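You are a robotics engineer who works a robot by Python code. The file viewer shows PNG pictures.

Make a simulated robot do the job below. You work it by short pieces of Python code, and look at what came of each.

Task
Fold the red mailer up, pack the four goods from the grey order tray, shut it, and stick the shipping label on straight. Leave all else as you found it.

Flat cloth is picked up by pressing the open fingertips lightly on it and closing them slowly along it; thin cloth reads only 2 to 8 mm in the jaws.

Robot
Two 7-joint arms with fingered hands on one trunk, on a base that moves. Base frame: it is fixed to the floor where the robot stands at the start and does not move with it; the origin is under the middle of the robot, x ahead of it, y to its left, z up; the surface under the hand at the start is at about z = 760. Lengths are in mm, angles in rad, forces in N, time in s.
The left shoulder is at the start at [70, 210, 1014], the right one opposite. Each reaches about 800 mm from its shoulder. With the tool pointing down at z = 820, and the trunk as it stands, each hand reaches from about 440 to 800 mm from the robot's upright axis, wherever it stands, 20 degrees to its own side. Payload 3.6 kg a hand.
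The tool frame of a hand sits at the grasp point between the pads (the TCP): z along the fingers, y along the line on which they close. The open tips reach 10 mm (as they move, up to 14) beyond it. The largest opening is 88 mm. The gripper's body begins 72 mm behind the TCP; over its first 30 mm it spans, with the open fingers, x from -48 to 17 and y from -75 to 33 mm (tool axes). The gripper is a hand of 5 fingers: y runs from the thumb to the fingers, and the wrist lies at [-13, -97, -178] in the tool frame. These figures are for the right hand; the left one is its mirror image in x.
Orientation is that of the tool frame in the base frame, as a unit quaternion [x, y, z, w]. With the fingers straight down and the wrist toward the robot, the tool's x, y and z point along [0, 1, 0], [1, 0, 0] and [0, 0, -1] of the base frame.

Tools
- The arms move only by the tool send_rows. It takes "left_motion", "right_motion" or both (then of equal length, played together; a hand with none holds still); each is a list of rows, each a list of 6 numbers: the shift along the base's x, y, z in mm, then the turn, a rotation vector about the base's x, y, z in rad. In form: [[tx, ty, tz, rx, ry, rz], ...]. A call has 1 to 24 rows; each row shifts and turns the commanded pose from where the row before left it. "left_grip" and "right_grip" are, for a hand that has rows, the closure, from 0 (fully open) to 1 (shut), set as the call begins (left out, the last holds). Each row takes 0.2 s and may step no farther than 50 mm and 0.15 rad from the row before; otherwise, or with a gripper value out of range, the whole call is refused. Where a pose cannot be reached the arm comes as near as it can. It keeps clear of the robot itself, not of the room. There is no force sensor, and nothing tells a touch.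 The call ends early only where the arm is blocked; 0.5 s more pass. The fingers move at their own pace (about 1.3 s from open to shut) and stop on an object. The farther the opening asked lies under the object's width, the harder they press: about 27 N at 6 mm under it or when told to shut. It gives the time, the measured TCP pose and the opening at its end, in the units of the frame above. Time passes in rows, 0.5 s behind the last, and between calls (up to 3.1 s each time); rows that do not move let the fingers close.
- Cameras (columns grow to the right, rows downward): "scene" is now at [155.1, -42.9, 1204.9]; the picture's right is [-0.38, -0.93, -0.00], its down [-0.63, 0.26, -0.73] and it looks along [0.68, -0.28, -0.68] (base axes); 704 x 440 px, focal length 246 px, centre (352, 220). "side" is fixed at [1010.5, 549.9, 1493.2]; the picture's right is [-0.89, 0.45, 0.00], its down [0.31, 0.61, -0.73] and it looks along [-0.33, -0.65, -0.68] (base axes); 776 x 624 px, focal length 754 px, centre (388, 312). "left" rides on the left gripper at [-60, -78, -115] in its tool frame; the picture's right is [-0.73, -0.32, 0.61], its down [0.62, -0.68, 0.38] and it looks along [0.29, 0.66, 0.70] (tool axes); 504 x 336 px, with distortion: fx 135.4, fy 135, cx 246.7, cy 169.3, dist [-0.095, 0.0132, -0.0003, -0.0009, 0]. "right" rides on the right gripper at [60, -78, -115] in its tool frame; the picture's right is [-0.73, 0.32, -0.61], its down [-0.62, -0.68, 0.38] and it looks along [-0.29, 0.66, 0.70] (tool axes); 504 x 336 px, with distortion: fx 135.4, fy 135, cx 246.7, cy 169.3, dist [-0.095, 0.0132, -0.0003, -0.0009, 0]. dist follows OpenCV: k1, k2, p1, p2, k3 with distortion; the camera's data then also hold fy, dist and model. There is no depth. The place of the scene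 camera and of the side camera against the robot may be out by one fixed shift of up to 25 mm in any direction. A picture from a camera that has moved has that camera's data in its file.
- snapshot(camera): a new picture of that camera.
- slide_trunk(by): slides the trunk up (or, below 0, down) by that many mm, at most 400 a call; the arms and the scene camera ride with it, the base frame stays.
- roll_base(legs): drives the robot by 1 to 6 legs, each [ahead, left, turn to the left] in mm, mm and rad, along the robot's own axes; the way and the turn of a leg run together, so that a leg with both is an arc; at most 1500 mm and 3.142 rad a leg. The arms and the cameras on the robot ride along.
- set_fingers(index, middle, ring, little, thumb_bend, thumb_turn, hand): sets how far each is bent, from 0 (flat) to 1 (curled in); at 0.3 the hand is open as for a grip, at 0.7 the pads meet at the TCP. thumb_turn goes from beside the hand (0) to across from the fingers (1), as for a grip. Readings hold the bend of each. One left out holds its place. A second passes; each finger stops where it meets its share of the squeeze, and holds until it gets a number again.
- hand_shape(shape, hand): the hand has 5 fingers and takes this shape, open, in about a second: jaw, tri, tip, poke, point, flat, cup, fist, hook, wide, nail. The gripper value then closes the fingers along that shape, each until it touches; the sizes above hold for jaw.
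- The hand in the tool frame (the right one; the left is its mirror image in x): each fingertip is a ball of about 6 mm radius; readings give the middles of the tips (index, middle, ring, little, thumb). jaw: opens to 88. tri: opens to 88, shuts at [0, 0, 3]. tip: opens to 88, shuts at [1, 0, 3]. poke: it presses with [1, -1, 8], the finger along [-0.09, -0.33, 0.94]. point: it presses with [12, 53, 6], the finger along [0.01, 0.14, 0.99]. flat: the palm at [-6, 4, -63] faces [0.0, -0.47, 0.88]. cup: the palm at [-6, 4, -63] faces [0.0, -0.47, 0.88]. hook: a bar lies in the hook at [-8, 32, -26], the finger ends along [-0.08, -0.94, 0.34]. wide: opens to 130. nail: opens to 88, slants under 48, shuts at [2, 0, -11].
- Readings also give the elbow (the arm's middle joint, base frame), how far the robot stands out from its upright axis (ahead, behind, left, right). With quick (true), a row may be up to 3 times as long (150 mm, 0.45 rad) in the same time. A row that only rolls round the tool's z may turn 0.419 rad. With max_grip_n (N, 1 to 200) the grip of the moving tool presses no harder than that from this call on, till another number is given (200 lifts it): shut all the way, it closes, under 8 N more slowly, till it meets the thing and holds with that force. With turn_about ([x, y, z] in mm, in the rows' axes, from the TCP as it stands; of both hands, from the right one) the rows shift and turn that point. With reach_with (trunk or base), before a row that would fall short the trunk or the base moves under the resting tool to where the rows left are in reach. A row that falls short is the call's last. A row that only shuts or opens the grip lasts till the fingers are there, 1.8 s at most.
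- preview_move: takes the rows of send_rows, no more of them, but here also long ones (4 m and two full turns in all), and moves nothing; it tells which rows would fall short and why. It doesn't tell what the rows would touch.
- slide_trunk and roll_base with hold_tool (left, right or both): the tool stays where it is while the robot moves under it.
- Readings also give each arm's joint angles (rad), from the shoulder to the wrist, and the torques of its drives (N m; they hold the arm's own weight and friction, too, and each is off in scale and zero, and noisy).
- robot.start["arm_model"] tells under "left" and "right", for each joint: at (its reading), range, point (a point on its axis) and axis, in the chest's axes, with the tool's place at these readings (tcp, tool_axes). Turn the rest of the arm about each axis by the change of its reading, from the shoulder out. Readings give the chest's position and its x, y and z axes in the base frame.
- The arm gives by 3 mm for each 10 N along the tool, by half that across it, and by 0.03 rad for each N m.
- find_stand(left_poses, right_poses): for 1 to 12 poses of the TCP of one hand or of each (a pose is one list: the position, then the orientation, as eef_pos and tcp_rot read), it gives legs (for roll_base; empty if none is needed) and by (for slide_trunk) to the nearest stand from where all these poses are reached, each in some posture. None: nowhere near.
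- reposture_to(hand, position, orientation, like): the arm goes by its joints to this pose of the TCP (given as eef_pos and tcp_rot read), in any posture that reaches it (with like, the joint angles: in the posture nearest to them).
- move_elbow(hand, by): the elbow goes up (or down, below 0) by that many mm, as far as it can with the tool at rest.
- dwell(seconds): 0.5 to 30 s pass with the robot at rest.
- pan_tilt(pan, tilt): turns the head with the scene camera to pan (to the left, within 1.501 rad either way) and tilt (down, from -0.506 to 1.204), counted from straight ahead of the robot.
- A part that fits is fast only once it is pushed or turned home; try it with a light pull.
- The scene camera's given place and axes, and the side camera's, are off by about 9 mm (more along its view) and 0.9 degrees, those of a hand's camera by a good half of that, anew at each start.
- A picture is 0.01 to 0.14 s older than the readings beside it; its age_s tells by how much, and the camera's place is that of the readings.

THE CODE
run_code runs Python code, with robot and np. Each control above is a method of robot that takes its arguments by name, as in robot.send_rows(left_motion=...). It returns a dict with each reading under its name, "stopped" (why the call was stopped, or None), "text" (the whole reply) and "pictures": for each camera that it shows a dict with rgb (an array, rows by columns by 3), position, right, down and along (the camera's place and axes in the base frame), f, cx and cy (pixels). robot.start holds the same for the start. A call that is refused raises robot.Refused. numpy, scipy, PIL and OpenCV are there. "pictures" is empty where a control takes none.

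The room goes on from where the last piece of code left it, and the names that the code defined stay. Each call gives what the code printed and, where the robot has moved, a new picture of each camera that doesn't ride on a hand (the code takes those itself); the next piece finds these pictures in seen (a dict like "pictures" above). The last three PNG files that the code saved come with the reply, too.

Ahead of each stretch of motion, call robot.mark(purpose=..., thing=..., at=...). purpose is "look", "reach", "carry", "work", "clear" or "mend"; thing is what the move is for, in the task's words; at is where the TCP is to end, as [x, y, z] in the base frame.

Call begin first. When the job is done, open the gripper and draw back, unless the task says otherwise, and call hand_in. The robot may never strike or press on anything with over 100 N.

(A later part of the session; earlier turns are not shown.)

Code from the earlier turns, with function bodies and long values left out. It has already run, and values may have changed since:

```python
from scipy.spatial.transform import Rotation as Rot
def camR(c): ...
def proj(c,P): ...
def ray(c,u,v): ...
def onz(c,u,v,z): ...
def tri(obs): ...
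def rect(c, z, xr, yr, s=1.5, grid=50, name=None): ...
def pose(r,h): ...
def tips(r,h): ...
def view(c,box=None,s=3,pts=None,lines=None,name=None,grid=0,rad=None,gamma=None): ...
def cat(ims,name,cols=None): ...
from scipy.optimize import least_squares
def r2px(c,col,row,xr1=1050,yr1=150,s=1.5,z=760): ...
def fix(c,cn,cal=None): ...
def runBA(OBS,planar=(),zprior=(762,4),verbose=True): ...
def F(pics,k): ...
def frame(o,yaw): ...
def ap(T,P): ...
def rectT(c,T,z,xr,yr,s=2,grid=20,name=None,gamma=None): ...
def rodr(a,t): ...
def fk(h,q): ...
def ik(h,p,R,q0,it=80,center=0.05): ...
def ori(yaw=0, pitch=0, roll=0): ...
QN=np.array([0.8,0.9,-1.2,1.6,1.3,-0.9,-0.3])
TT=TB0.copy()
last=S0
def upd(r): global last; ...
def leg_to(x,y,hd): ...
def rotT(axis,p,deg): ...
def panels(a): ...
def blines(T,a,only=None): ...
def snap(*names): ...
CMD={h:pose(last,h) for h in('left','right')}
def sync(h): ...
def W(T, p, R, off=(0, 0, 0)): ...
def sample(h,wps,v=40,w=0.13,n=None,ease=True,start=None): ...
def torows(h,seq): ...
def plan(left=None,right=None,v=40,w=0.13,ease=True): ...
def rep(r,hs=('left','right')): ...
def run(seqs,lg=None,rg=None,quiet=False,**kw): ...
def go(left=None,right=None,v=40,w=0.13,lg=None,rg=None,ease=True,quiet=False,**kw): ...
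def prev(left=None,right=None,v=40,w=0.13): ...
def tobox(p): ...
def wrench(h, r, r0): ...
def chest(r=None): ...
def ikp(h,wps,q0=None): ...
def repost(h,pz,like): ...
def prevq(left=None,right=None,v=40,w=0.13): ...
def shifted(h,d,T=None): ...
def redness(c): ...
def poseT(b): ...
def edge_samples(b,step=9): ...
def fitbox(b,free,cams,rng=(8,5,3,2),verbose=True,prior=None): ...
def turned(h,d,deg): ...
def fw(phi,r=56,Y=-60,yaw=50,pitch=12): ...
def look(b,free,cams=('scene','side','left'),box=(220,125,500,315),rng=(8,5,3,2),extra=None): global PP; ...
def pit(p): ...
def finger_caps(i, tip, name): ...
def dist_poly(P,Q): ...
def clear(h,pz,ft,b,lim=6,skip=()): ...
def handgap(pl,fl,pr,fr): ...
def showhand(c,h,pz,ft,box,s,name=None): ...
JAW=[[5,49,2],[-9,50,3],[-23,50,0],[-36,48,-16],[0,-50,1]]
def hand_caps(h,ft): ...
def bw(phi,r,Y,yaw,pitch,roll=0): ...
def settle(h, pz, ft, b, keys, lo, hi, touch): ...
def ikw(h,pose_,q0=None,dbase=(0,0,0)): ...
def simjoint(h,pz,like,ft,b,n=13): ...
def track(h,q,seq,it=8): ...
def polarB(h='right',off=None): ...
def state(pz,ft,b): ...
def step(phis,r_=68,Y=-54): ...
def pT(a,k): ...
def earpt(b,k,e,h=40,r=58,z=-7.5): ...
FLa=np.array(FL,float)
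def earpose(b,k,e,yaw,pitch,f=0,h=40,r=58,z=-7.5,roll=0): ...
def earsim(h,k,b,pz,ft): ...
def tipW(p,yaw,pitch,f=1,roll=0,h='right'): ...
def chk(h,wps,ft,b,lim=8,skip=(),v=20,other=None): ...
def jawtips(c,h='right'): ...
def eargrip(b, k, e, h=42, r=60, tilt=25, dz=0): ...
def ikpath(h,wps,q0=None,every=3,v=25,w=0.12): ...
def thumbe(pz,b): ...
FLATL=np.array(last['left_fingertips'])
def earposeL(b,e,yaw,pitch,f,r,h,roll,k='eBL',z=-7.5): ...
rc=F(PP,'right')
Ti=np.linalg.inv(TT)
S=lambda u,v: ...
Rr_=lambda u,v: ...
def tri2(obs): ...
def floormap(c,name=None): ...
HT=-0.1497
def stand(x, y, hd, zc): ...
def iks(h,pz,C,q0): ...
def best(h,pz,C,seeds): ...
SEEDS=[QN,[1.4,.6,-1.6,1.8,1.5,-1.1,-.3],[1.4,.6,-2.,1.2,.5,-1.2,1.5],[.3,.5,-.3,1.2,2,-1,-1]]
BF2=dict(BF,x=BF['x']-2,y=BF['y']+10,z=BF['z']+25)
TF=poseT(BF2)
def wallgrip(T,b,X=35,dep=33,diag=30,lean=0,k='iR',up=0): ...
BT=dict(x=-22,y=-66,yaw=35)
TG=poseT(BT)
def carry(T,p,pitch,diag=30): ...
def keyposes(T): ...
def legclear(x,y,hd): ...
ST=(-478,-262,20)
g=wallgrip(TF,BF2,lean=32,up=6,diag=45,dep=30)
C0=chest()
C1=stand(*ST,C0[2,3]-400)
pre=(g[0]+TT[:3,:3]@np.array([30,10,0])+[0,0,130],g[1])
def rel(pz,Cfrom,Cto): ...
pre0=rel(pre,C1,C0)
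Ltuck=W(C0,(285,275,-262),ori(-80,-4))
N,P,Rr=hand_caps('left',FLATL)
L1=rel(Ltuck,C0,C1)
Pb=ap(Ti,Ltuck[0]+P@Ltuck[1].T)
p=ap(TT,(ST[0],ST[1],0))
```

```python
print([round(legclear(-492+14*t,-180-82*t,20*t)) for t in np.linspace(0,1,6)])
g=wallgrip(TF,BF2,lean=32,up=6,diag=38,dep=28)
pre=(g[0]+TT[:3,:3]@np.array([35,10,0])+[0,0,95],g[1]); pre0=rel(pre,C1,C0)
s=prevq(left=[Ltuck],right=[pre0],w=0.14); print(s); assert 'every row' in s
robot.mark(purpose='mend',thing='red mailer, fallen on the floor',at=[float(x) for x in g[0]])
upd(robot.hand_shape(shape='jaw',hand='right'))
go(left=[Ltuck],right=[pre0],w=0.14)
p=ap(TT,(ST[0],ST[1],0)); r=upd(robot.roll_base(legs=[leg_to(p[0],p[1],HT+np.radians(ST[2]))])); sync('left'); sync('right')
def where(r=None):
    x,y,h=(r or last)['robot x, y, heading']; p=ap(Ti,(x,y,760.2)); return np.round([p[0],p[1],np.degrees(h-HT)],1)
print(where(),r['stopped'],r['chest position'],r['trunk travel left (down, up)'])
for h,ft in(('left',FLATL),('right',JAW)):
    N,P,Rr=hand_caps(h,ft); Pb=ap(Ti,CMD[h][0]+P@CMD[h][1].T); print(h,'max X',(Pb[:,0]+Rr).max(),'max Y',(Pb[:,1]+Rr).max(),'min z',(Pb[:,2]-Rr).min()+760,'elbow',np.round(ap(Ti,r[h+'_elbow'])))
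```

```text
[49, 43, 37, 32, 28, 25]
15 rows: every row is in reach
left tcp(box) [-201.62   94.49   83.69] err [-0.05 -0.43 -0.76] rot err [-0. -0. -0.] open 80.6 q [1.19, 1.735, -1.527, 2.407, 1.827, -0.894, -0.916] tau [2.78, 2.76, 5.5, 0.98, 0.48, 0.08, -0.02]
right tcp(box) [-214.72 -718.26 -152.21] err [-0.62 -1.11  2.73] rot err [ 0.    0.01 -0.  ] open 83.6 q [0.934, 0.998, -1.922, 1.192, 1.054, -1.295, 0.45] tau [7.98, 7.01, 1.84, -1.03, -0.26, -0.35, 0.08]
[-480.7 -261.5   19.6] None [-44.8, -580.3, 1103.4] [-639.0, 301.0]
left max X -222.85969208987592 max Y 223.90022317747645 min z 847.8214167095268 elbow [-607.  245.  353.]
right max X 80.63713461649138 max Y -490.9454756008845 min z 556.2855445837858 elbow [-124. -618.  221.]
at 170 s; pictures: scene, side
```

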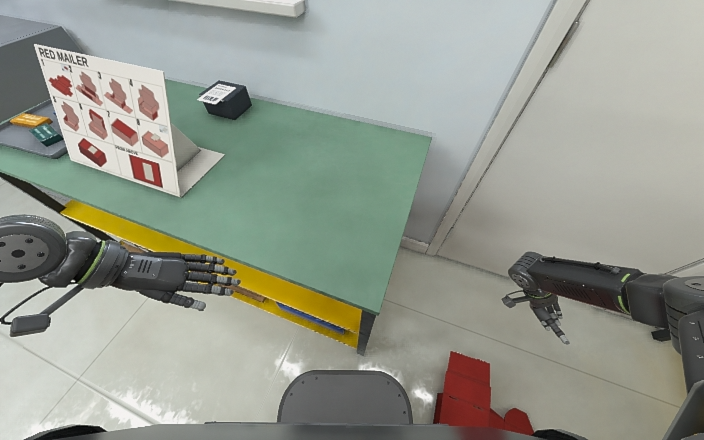

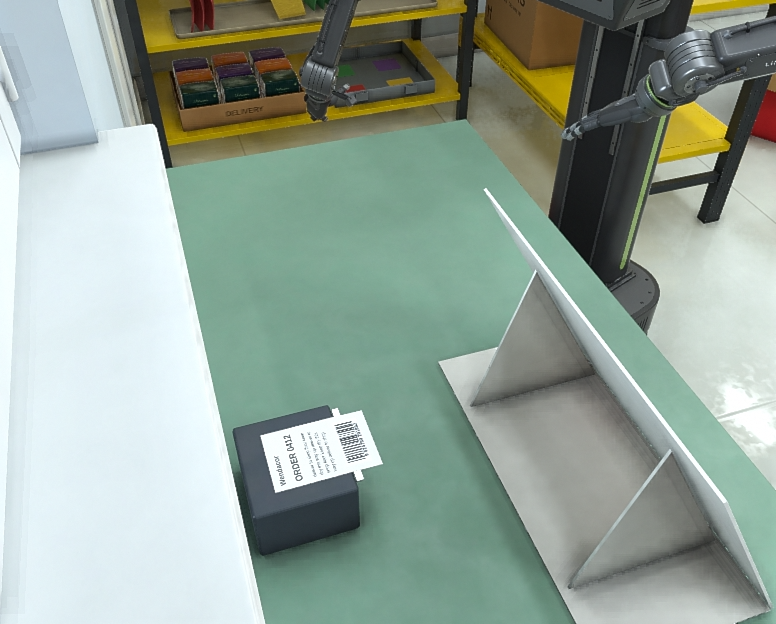

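```python
r=upd(robot.slide_trunk(by=-400)); sync('left'); sync('right'); print(r['stopped'],r['chest position'],np.round(ap(Ti,CMD['right'][0])))
PP=snap('scene','side','left','right'); sc=F(PP,'scene'); rc2=F(PP,'right')
BF3=fitbox(BF2,['x','y','z','yaw','rx','ry','B','lid','tuck','oR','iR','dR','F','eBR'],[sc,rc2,rc],rng=(10,8,5,3,2))
L=blines(poseT(BF3),BF3)
view(sc,(400,200,704,440),4,lines=L,name='a.png',gamma=.7)
view(rc2,None,2.5,lines=L,name='b.png',gamma=.7)
for k,Q in panels(BF3).items():
    if k in('base','F','tuck','iR','eFR','eBR'): Qw=ap(poseT(BF3),Q); print(k,'z min/max',np.round([Qw[:,2].min(),Qw[:,2].max()]))
```

```text
None [-44.8, -579.0, 705.0] [ -37. -674. -554.]
n [62, 129, 162] med 0.36 {'x': (-327.1, 0.9), 'y': (-658.5, 0.8), 'z': (-676.2, 2.3), 'yaw': (-90.2, 0.1), 'rx': (181.5, 0.6), 'ry': (-17.3, 1.2), 'B': (28.2, 2.0), 'lid': (14.6, 1.7), 'tuck': (-2.7, 2.0), 'oR': (-4.3, 3.9), 'iR': (6.6, 6.2), 'dR': (26.8, 2.3), 'F': (72.6, 2.3), 'eBR': (77.7, 2.3)}
base z min/max [ 57. 111.]
F z min/max [-22.  63.]
tuck z min/max [-5. 27.]
eFR z min/max [-14.  60.]
eBR z min/max [ 25. 111.]
iR z min/max [ 72. 119.]
at 176 s; pictures: scene, side, a.png, b.png
```

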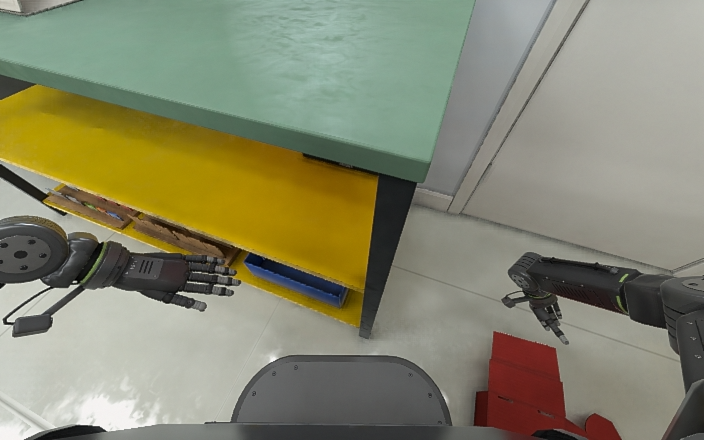

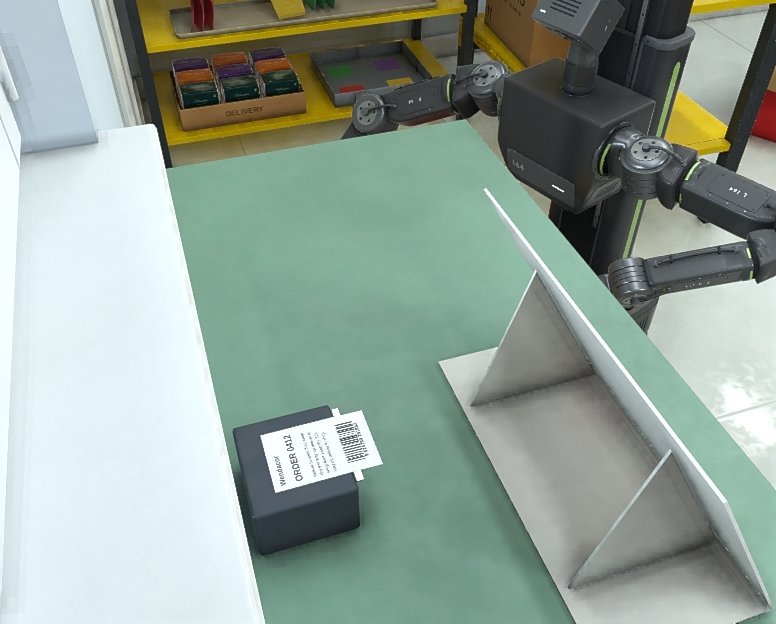

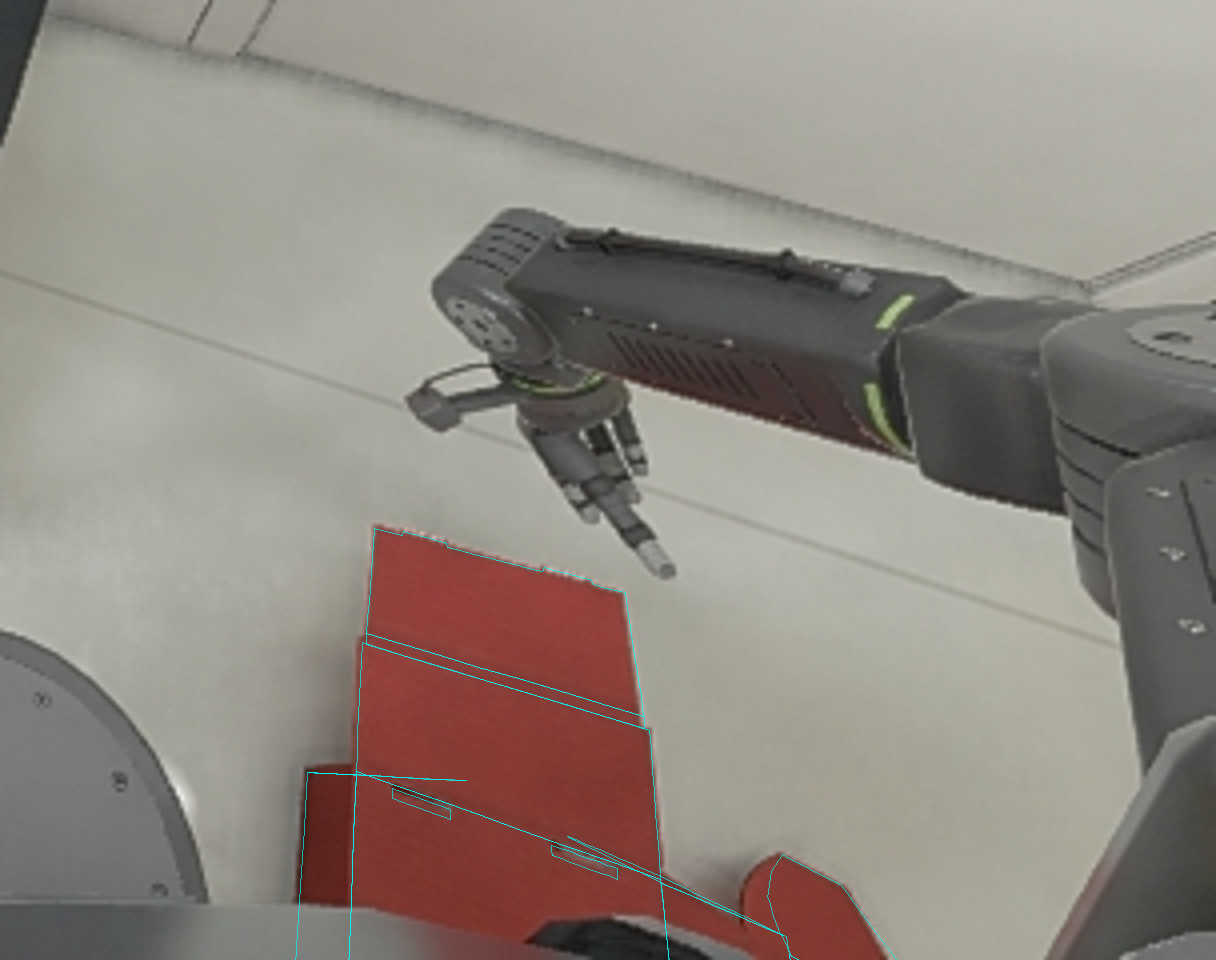

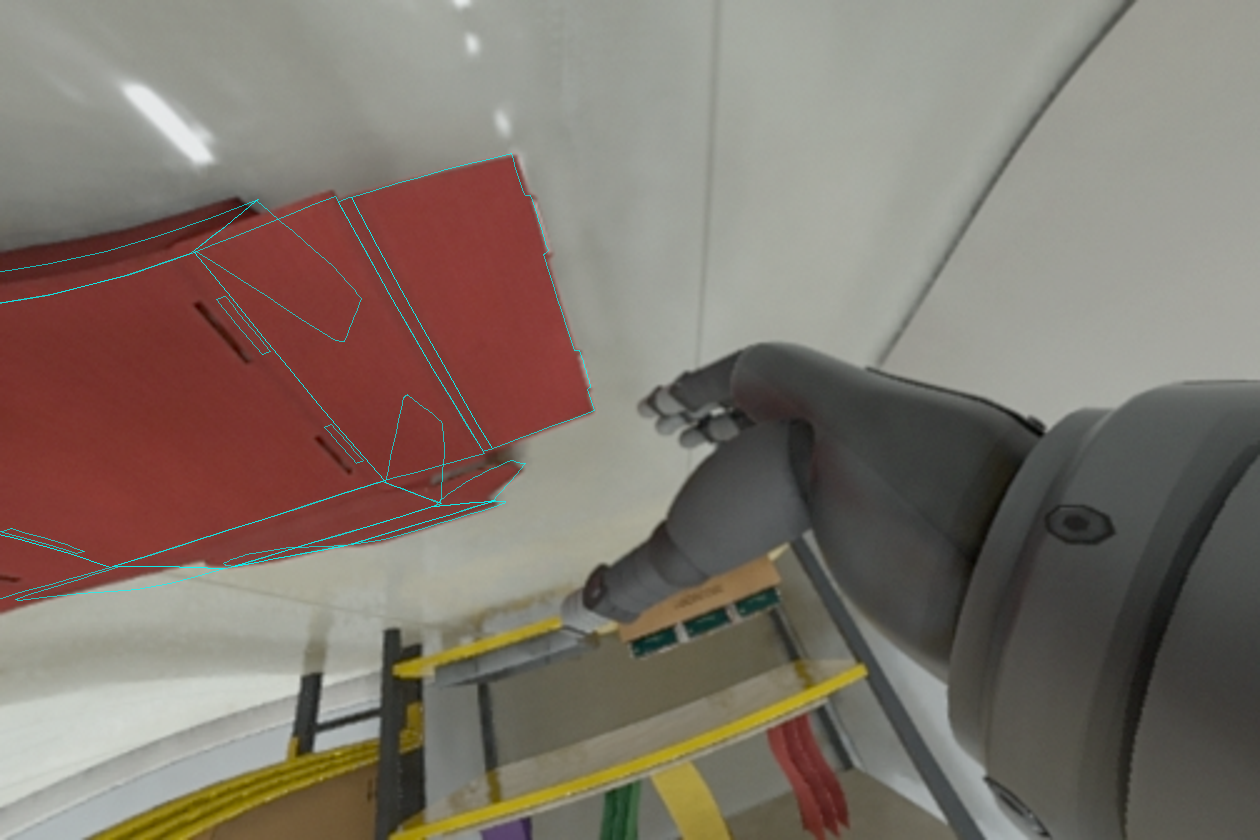

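```python
S=lambda u,v:(400+u/4,200+v/4); Q=lambda u,v:(u/2.5,v/2.5)
prs={'tipF':((-76,-288),S(375,525),Q(517,154)),'tipB':((76,-288),S(625,592),Q(594,412)),'spF':((-81.5,-205),S(360,637),Q(333,190)),'slotF':((-43.5,-119.7),S(421,797),Q(223,332)),'slotB':((43.5,-119.7),S(583,853),Q(334,455))}
X3={}
for k,(m,a,b) in prs.items():
    p,e=tri([(sc,*a),(rc2,*b)]); X3[k]=p; print(k,np.round(ap(Ti,p)+[0,0,760.2],1),np.round(e,1))
def res(x):
    b=dict(BF3,**dict(zip(['x','y','z','yaw','rx','ry','oR'],x)),iR=0); T=poseT(b); o=[]
    for k,(m,a,bb) in prs.items():
        P=ap(T@(pT(b,'oR') if k[:4]!='slot' else np.eye(4)),(m[0],m[1],-1.5)); o+=list(np.ravel(proj(sc,P))-a)+list(np.ravel(proj(rc2,P))-bb)
    return o
s=least_squares(res,[BF3[k] for k in['x','y','z','yaw','rx','ry','oR']]); print(np.round(s.x,1),np.round(s.fun,1))
BF4=dict(BF3,**dict(zip(['x','y','z','yaw','rx','ry','oR'],s.x)),iR=0,B=39,lid=-3); TF=poseT(BF4); TB=TF
g=wallgrip(TF,BF4,lean=32,up=6,diag=38,dep=28)
out=TF[:3,:3]@np.array([0,-1,0.])
ap1=(g[0]+out*32+[0,0,22],g[1]); ap2=(g[0]+out*16+[0,0,3],g[1])
chk('right',[ap1,ap2,g],JAW,BF4,lim=15,v=12)
print(prevq(right=[ap1,ap2,g])); ikpath('right',[ap1,ap2,g],every=2)
```

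```text
tipF [ -36.5 -584.6   71.2] [0.3 0.3]
tipB [ -40.2 -727.4  119.5] [0. 0.]
spF [-119.8 -575.    74.2] [0.1 0.1]
slotF [-205.7 -609.5   88.7] [0.2 0.2]
slotB [-205.2 -691.1  114.3] [0.5 0.5]
[-310.9 -632.6 -605.1  -91.4  151.6  -16.1  -27.2] [ 0.2 -0.3 -0.2 -0.8  0.2  0.4 -0.1 -0.2  0.4 -0.1  0.2  0.5 -0.  -0.7  0.  -0.5  0.7  0.8 -0.2  0.1]
[  47. -228. -156.]  
[  46. -233. -146.]  
[  45. -238. -136.]  
[  45. -243. -126.]  
[  44. -249. -116.]  
[  43. -254. -106.]  
[  42. -259.  -96.]  
[  41. -264.  -86.]  
[  38. -260.  -76.]  
[  36. -253.  -69.] iR:palm 12 
[  35. -242.  -67.] iR:index 3 
5 rows: right hand would fall short: row 4 (row 4: the arm is stretched; short by 18.0 mm and 0.017 rad; another posture of the arm reaches the last pose; with reach_with the robot looks for a place from whic
0 [  46. -234. -144.] ep  0 mg 0.14 [ 0.8   0.91 -1.79  1.    1.03 -1.27  0.37] elb [  72.   29. -432.]
2 [  42. -257. -100.] ep  0 mg 0.24 [ 0.61  0.6  -1.47  0.38  0.9  -1.17  0.09] elb [ -19.   24. -384.]
3 [  39. -261.  -78.] ep 15 mg 0.25 [ 0.57  0.58 -1.47  0.38  0.89 -1.16  0.12] elb [ -21.   28. -374.]
4 [  35. -242.  -67.] ep  0 mg 0.16 [ 0.54  0.48 -1.32  0.2   0.79 -1.11  0.05] elb [ -50.   31. -366.]
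at 176 s; pictures: scene, side
```

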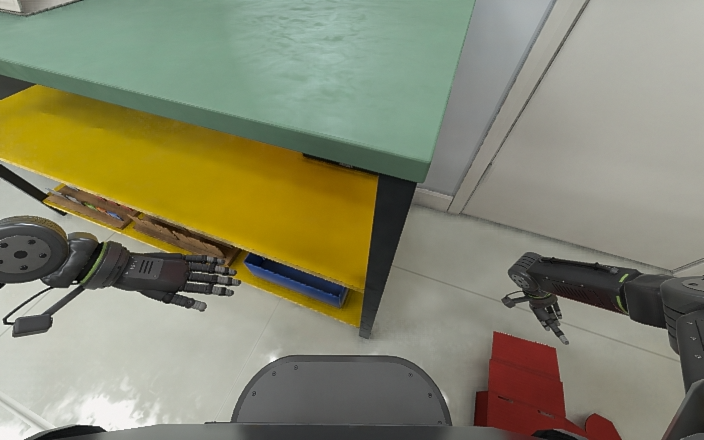

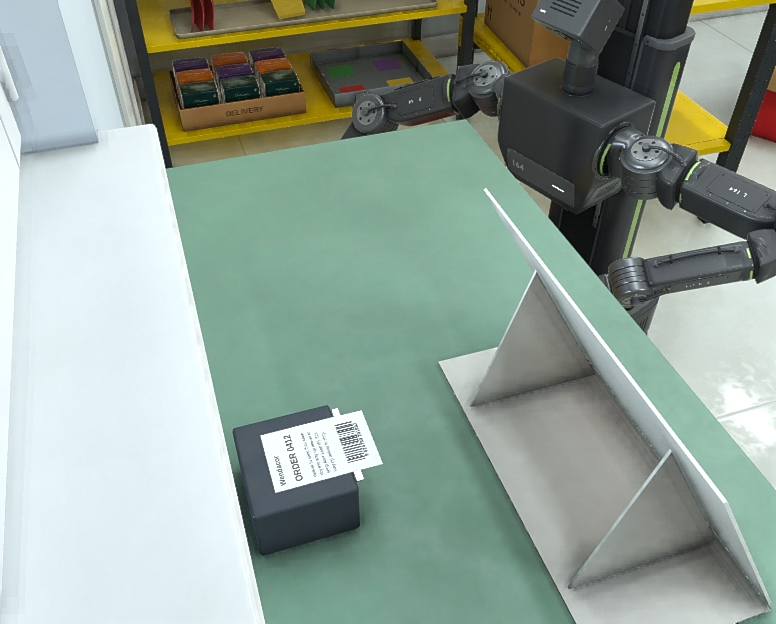

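```python
s=least_squares(lambda x:res(list(x)+[3.]),[BF3[k] for k in['x','y','z','yaw','rx','ry']]); print(np.round(s.x,1),np.round(s.fun,1))
BF4=dict(BF3,**dict(zip(['x','y','z','yaw','rx','ry'],s.x)),oR=3,iR=0,B=39,lid=-3); TF=poseT(BF4); TB=TF
g=wallgrip(TF,BF4,lean=32,up=6,diag=38,dep=28); out=TF[:3,:3]@np.array([0,-1,0.])
ap1=(g[0]+out*28+[0,0,14],g[1]); ap2=(g[0]+out*14+[0,0,2],g[1])
low=(CMD['right'][0]-[0,0,50],CMD['right'][1]); print(np.round(tobox(low[0])),clear('right',low,JAW,BF4,lim=30))
cl=[clear('right',pz,JAW,BF4,lim=4) for pz in sample('right',[ap1,ap2],6,0.1,ease=False,start=low)]; print(cl)
assert not any(cl)
r=upd(robot.slide_trunk(by=-50)); sync('left'); sync('right'); print(r['chest position'])
s=prevq(right=[ap1,ap2,g],v=16); print(s); assert 'every row' in s
robot.mark(purpose='mend',thing='right side wall of the fallen red mailer',at=[float(x) for x in g[0]])
r=go(right=[ap1,ap2,g],v=16); print(np.round(tobox(tips(r,'right'))))
PP=snap('scene','right'); sc=F(PP,'scene'); rc2=F(PP,'right'); L=blines(TF,BF4)
view(sc,(450,250,650,440),5,lines=L,name='a.png',gamma=.7); view(rc2,None,2.5,lines=L,name='b.png',gamma=.7)
```

```text
[-325.9 -649.4 -663.1  -91.3  181.2  -16.3] [ 0.2 -0.4  0.  -0.9  0.2  0.2  0.2 -0.4  0.4 -0.2  0.3  0.5 -0.  -0.2 -0.  -0.4  0.7  1.2 -0.4  0. ]
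[  34. -290.  -46.] iR:index 21
['', '', '', '', '', '', '', '', '']
[-46.4, -580.2, 654.2]
6 rows: every row is in reach
right tcp(box) [  35.71 -260.34    1.96] err [ 0.71 -0.21  0.88] rot err [-0.01 -0.    0.  ] open 83.6 q [0.775, 0.84, -1.915, 0.908, 1.122, -1.237, 0.394] tau [7.49, 8.32, 1.21, -1.19, -0.15, -0.45, 0.06]
[[  33. -281.   47.]
 [  46. -287.   45.]
 [  54. -297.   40.]
 [  54. -313.   25.]
 [  35. -235.  -42.]]
at 179 s; pictures: scene, side, a.png, b.png
```

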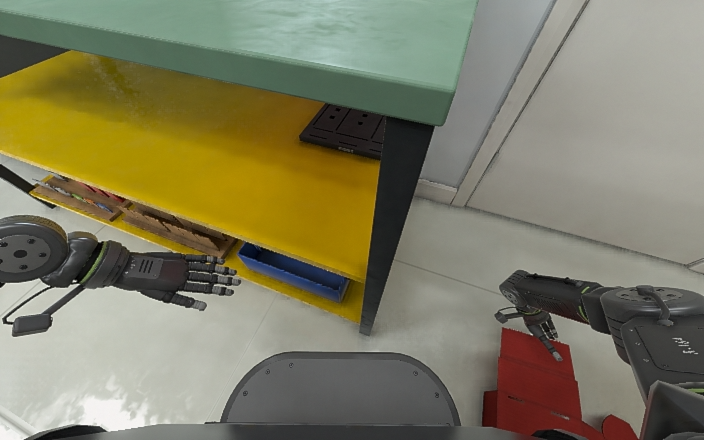

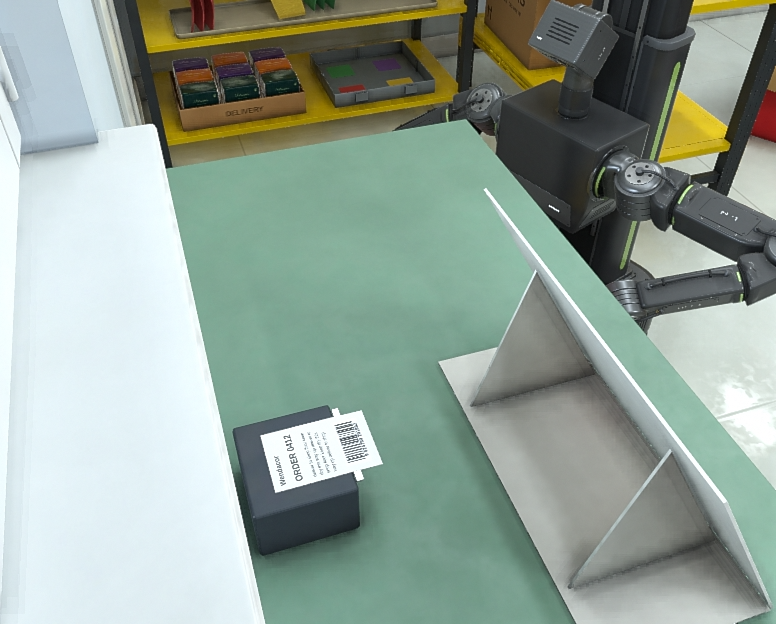

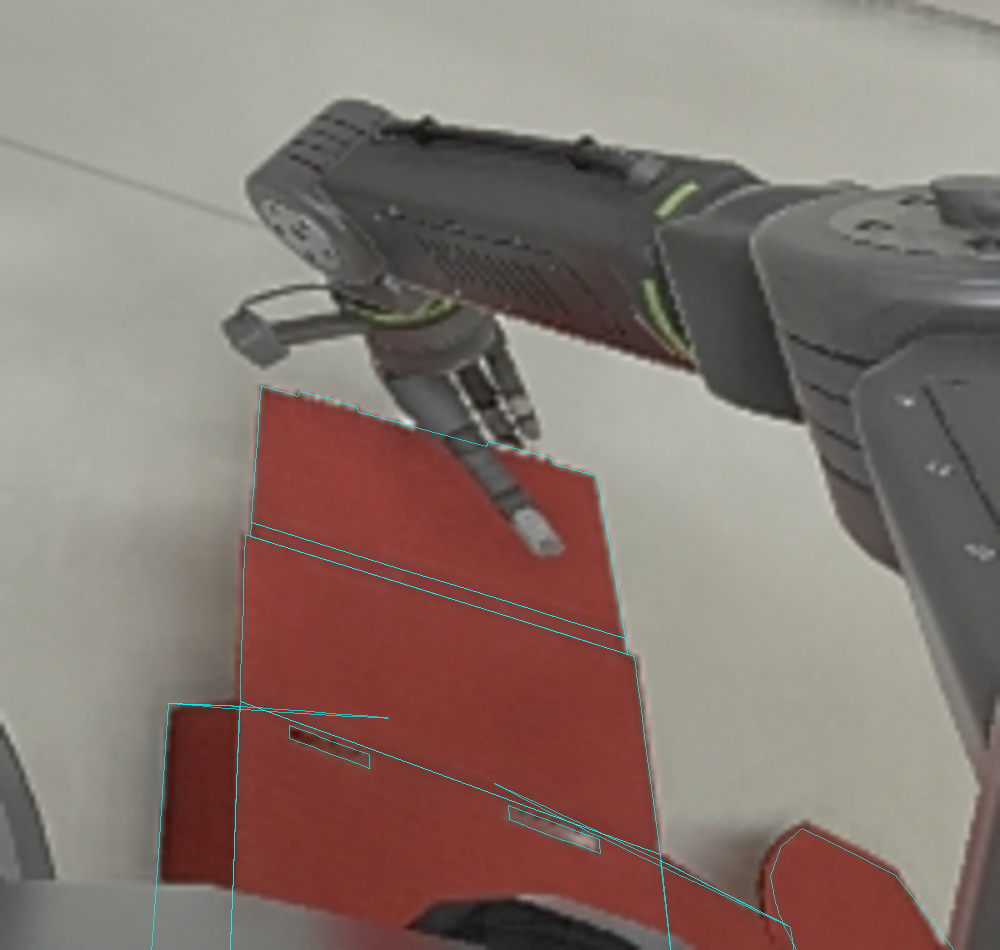

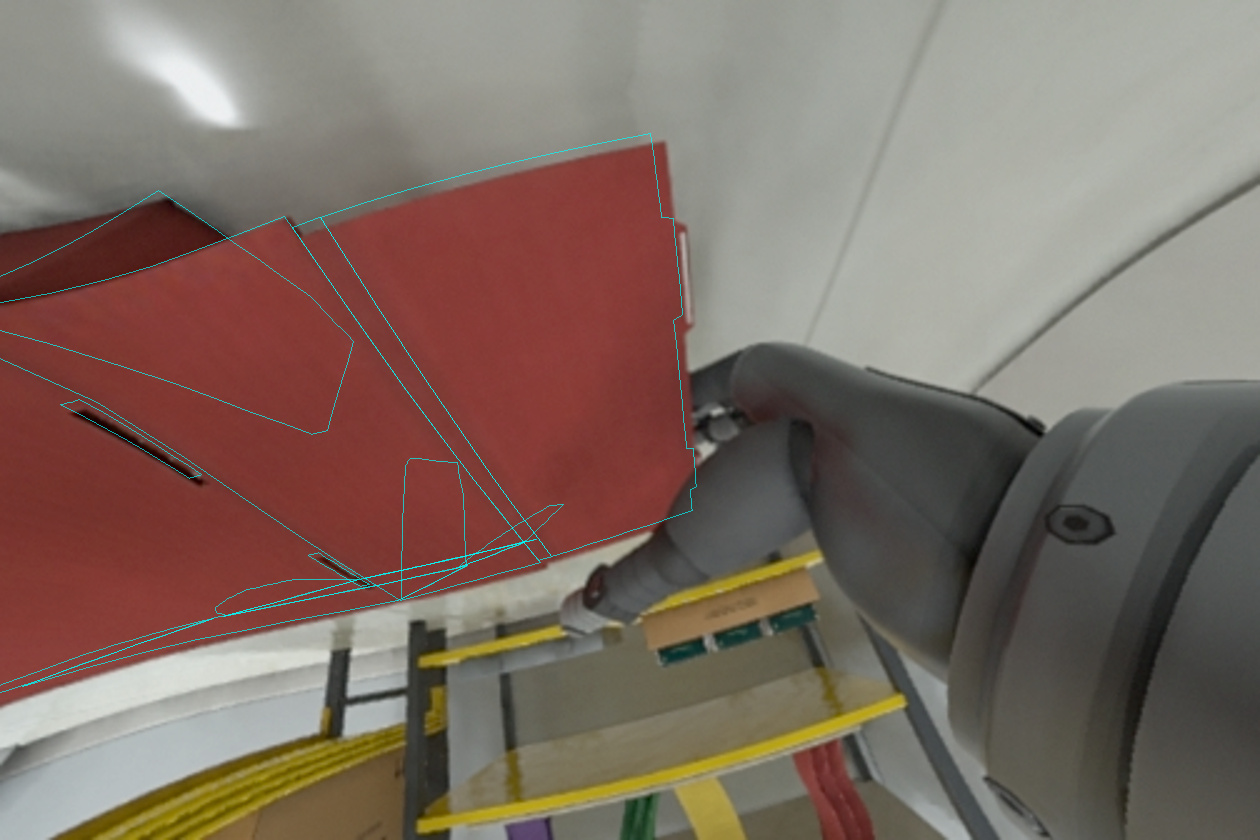

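```python
g2=(g[0]-out*5+[0,0,12],g[1])
robot.mark(purpose='mend',thing='right side wall of the fallen red mailer',at=[float(x) for x in g2[0]])
r=run({'right':sample('right',[g2],n=7,ease=False)},rg=1.0); print(r['right_bend'],r['right_fingertips'])
PP=snap('scene','right'); sc=F(PP,'scene'); rc2=F(PP,'right'); L=blines(TF,BF4)
view(sc,(450,250,650,440),5,name='a.png',gamma=.7); view(rc2,None,2.5,name='b.png',gamma=.7)
```

```text
right tcp(box) [  37.93 -254.32   -8.77] err [-0.43  1.04  1.67] rot err [-0.01 -0.    0.  ] open 34.3 q [0.801, 0.892, -1.918, 1.011, 1.1, -1.269, 0.433] tau [7.99, 8.47, 1.55, -1.03, -0.21, -0.64, 0.11]
[0.56, 0.54, 0.56, 0.59, 0.54, 1.0] [[4.2, 21.7, 2.9], [-8.8, 23.1, 3.4], [-22.6, 21.7, -1.1], [-36.0, 20.3, -9.4], [0.2, -23.7, 1.7]]
at 181 s; pictures: scene, side, a.png, b.png
```

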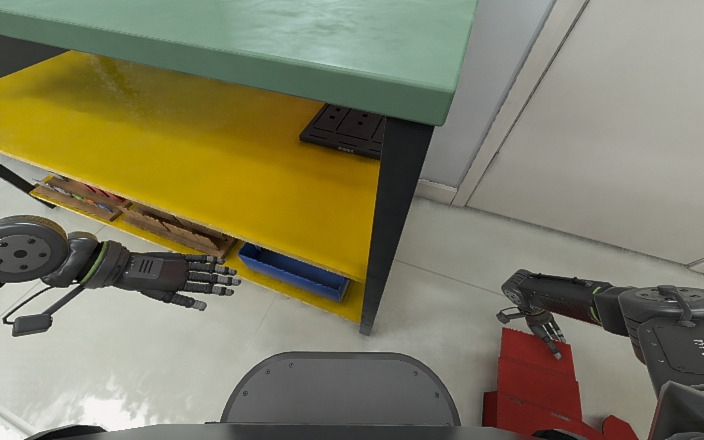

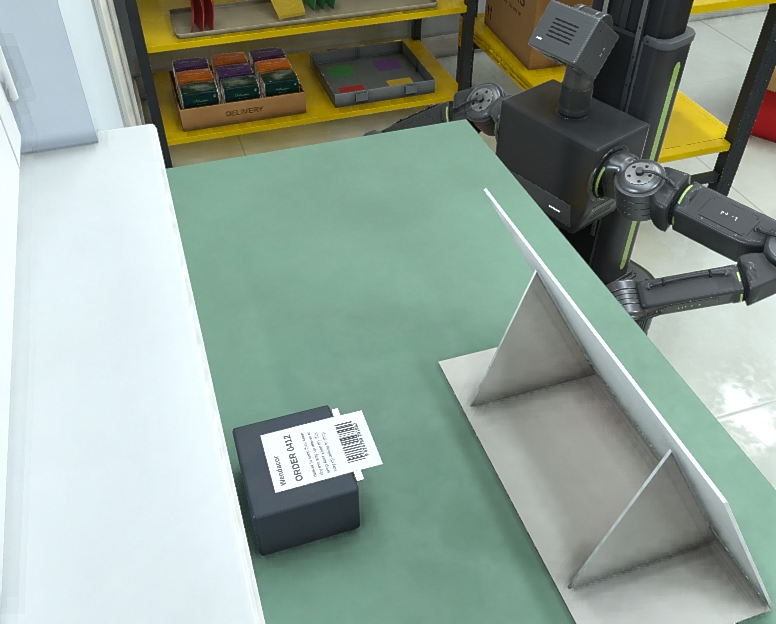

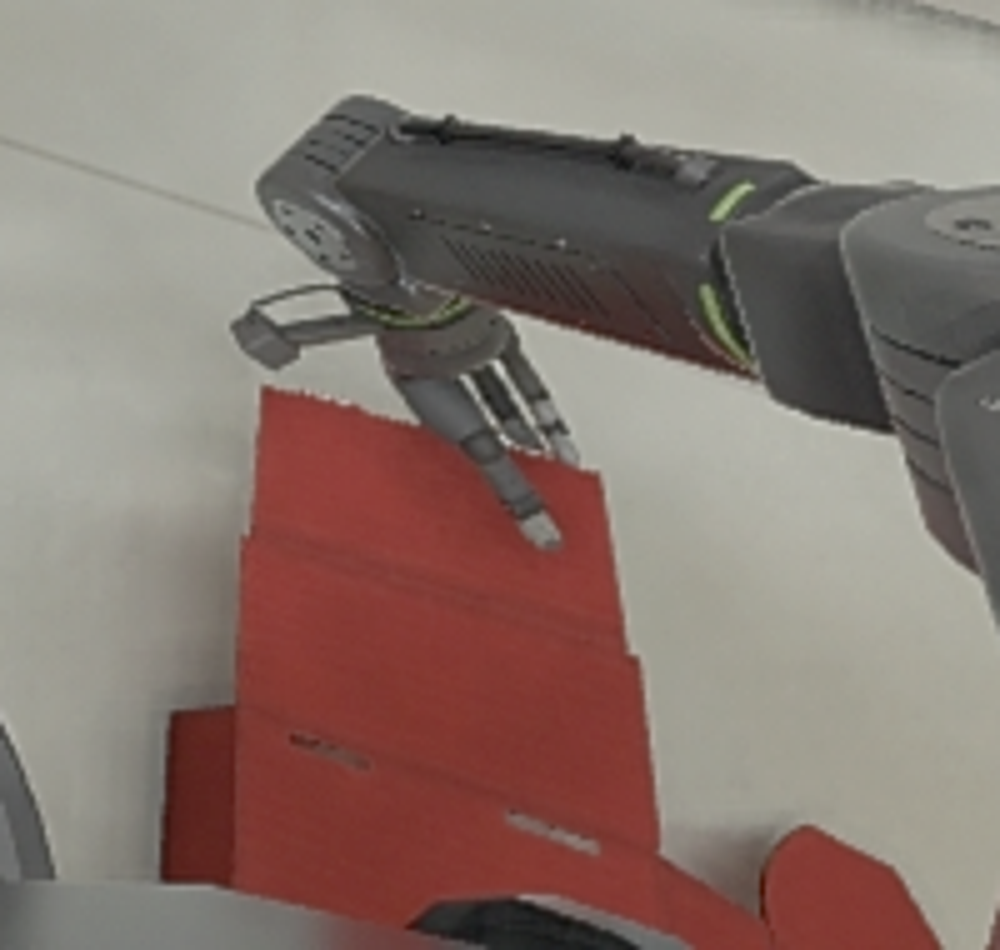

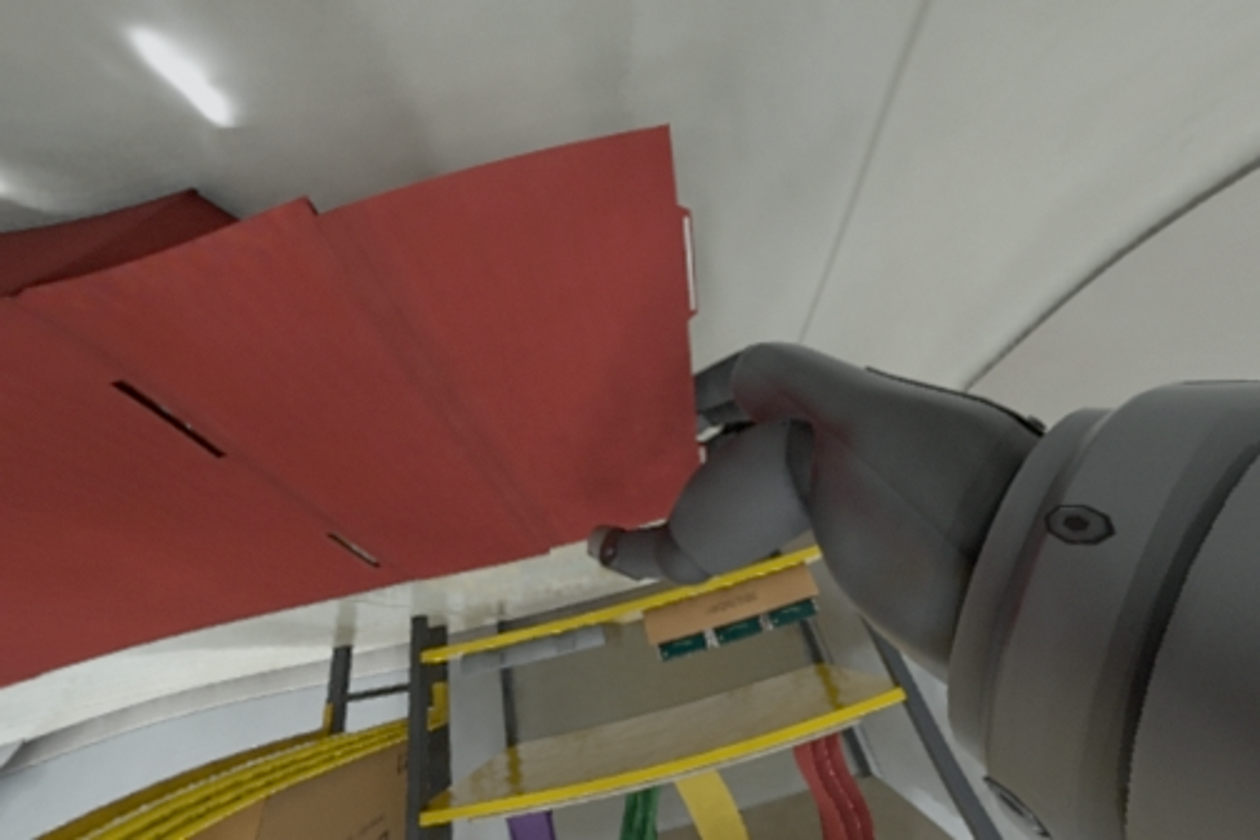

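```python
r=upd(robot.send_rows(right_motion=[[0,0,0,0,0,0]],right_grip=1.0)); rep(r,['right']); print(r['right_bend'],r['right_fingertips'])
PP=snap('scene','right'); sc=F(PP,'scene'); rc2=F(PP,'right')
view(sc,(450,250,650,440),5,name='a.png',gamma=.7); view(rc2,None,2.5,name='b.png',gamma=.7)
```

```text
right tcp(box) [  37.96 -253.92   -8.98] err [-0.4   1.45  1.46] rot err [-0.  0.  0.] open 1.0 q [0.801, 0.894, -1.918, 1.012, 1.103, -1.269, 0.429] tau [8.01, 8.3, 1.76, -1.53, -0.31, -0.21, 0.09]
[0.72, 0.71, 0.68, 0.72, 0.67, 1.0] [[5.2, 1.2, 1.9], [-10.1, 5.3, 1.6], [-23.0, 9.6, -0.4], [-36.1, 2.6, -10.6], [-1.0, -7.5, 2.0]]
at 183 s; pictures: scene, side, a.png, b.png
```

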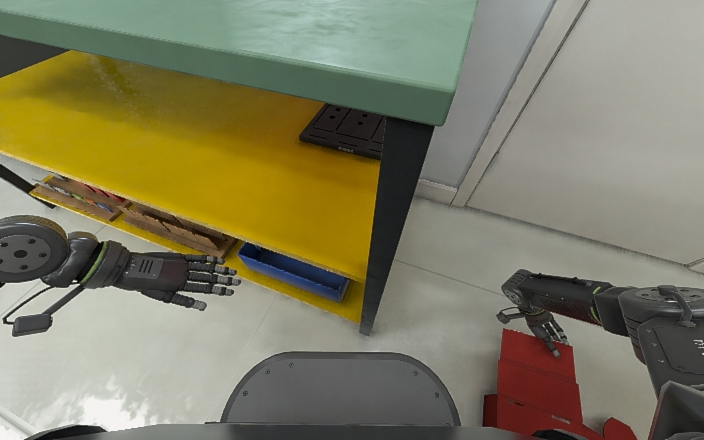

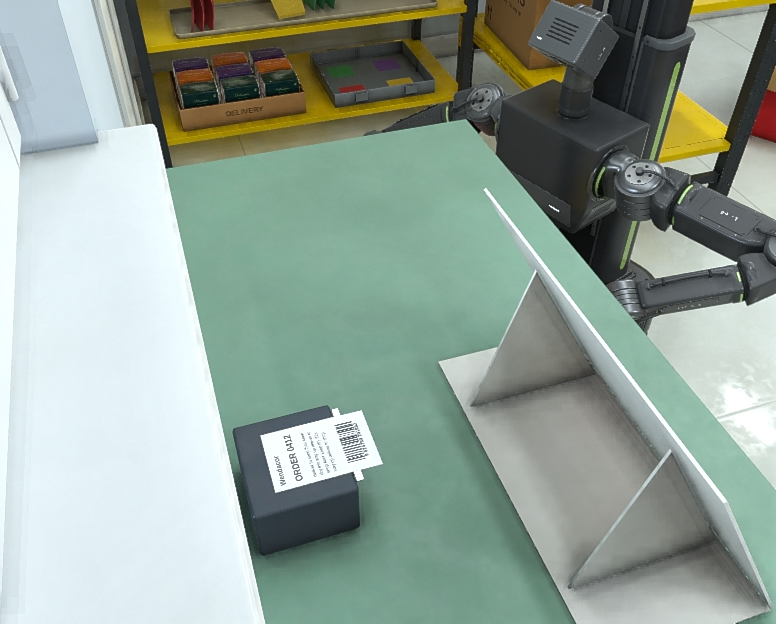

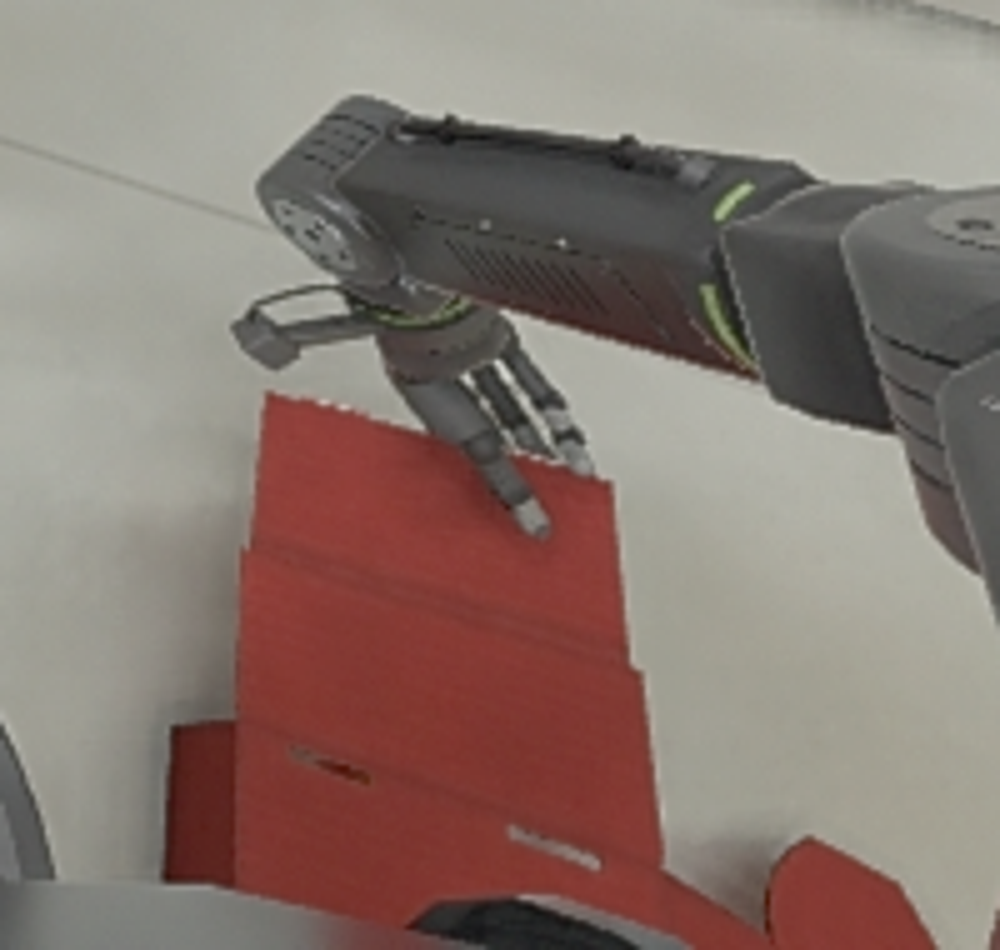

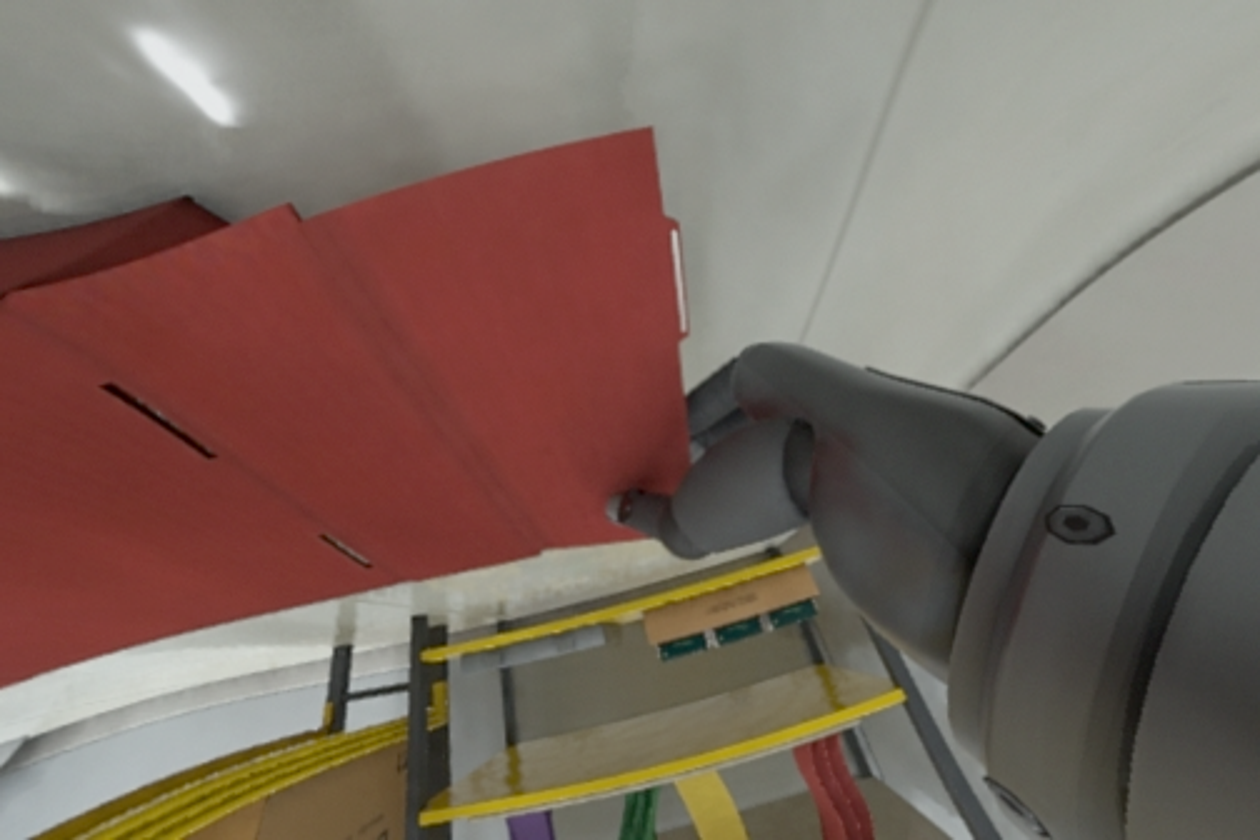

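```python
robot.mark(purpose='mend',thing='red mailer, lifting it off the floor',at=[float(x) for x in CMD['right'][0]+[0,0,400]])
r=upd(robot.slide_trunk(by=400)); sync('left'); sync('right'); print(r['chest position'],r['right_opening'],r['right_fingertips'])
PP=snap('scene','side','left','right'); sc=F(PP,'scene'); rc2=F(PP,'right')
view(sc,(420,220,680,440),4.5,name='a.png',gamma=.7); view(rc2,None,2.5,name='b.png',gamma=.7)
```

```text
[-44.6, -579.7, 1050.9] 0.0 [[3.9, 2.7, 1.7], [-9.7, 2.5, 1.7], [-22.4, 3.2, -1.5], [-34.6, 1.8, -10.3], [0.4, -8.0, 1.5]]
at 188 s; pictures: scene, side, a.png, b.png
```

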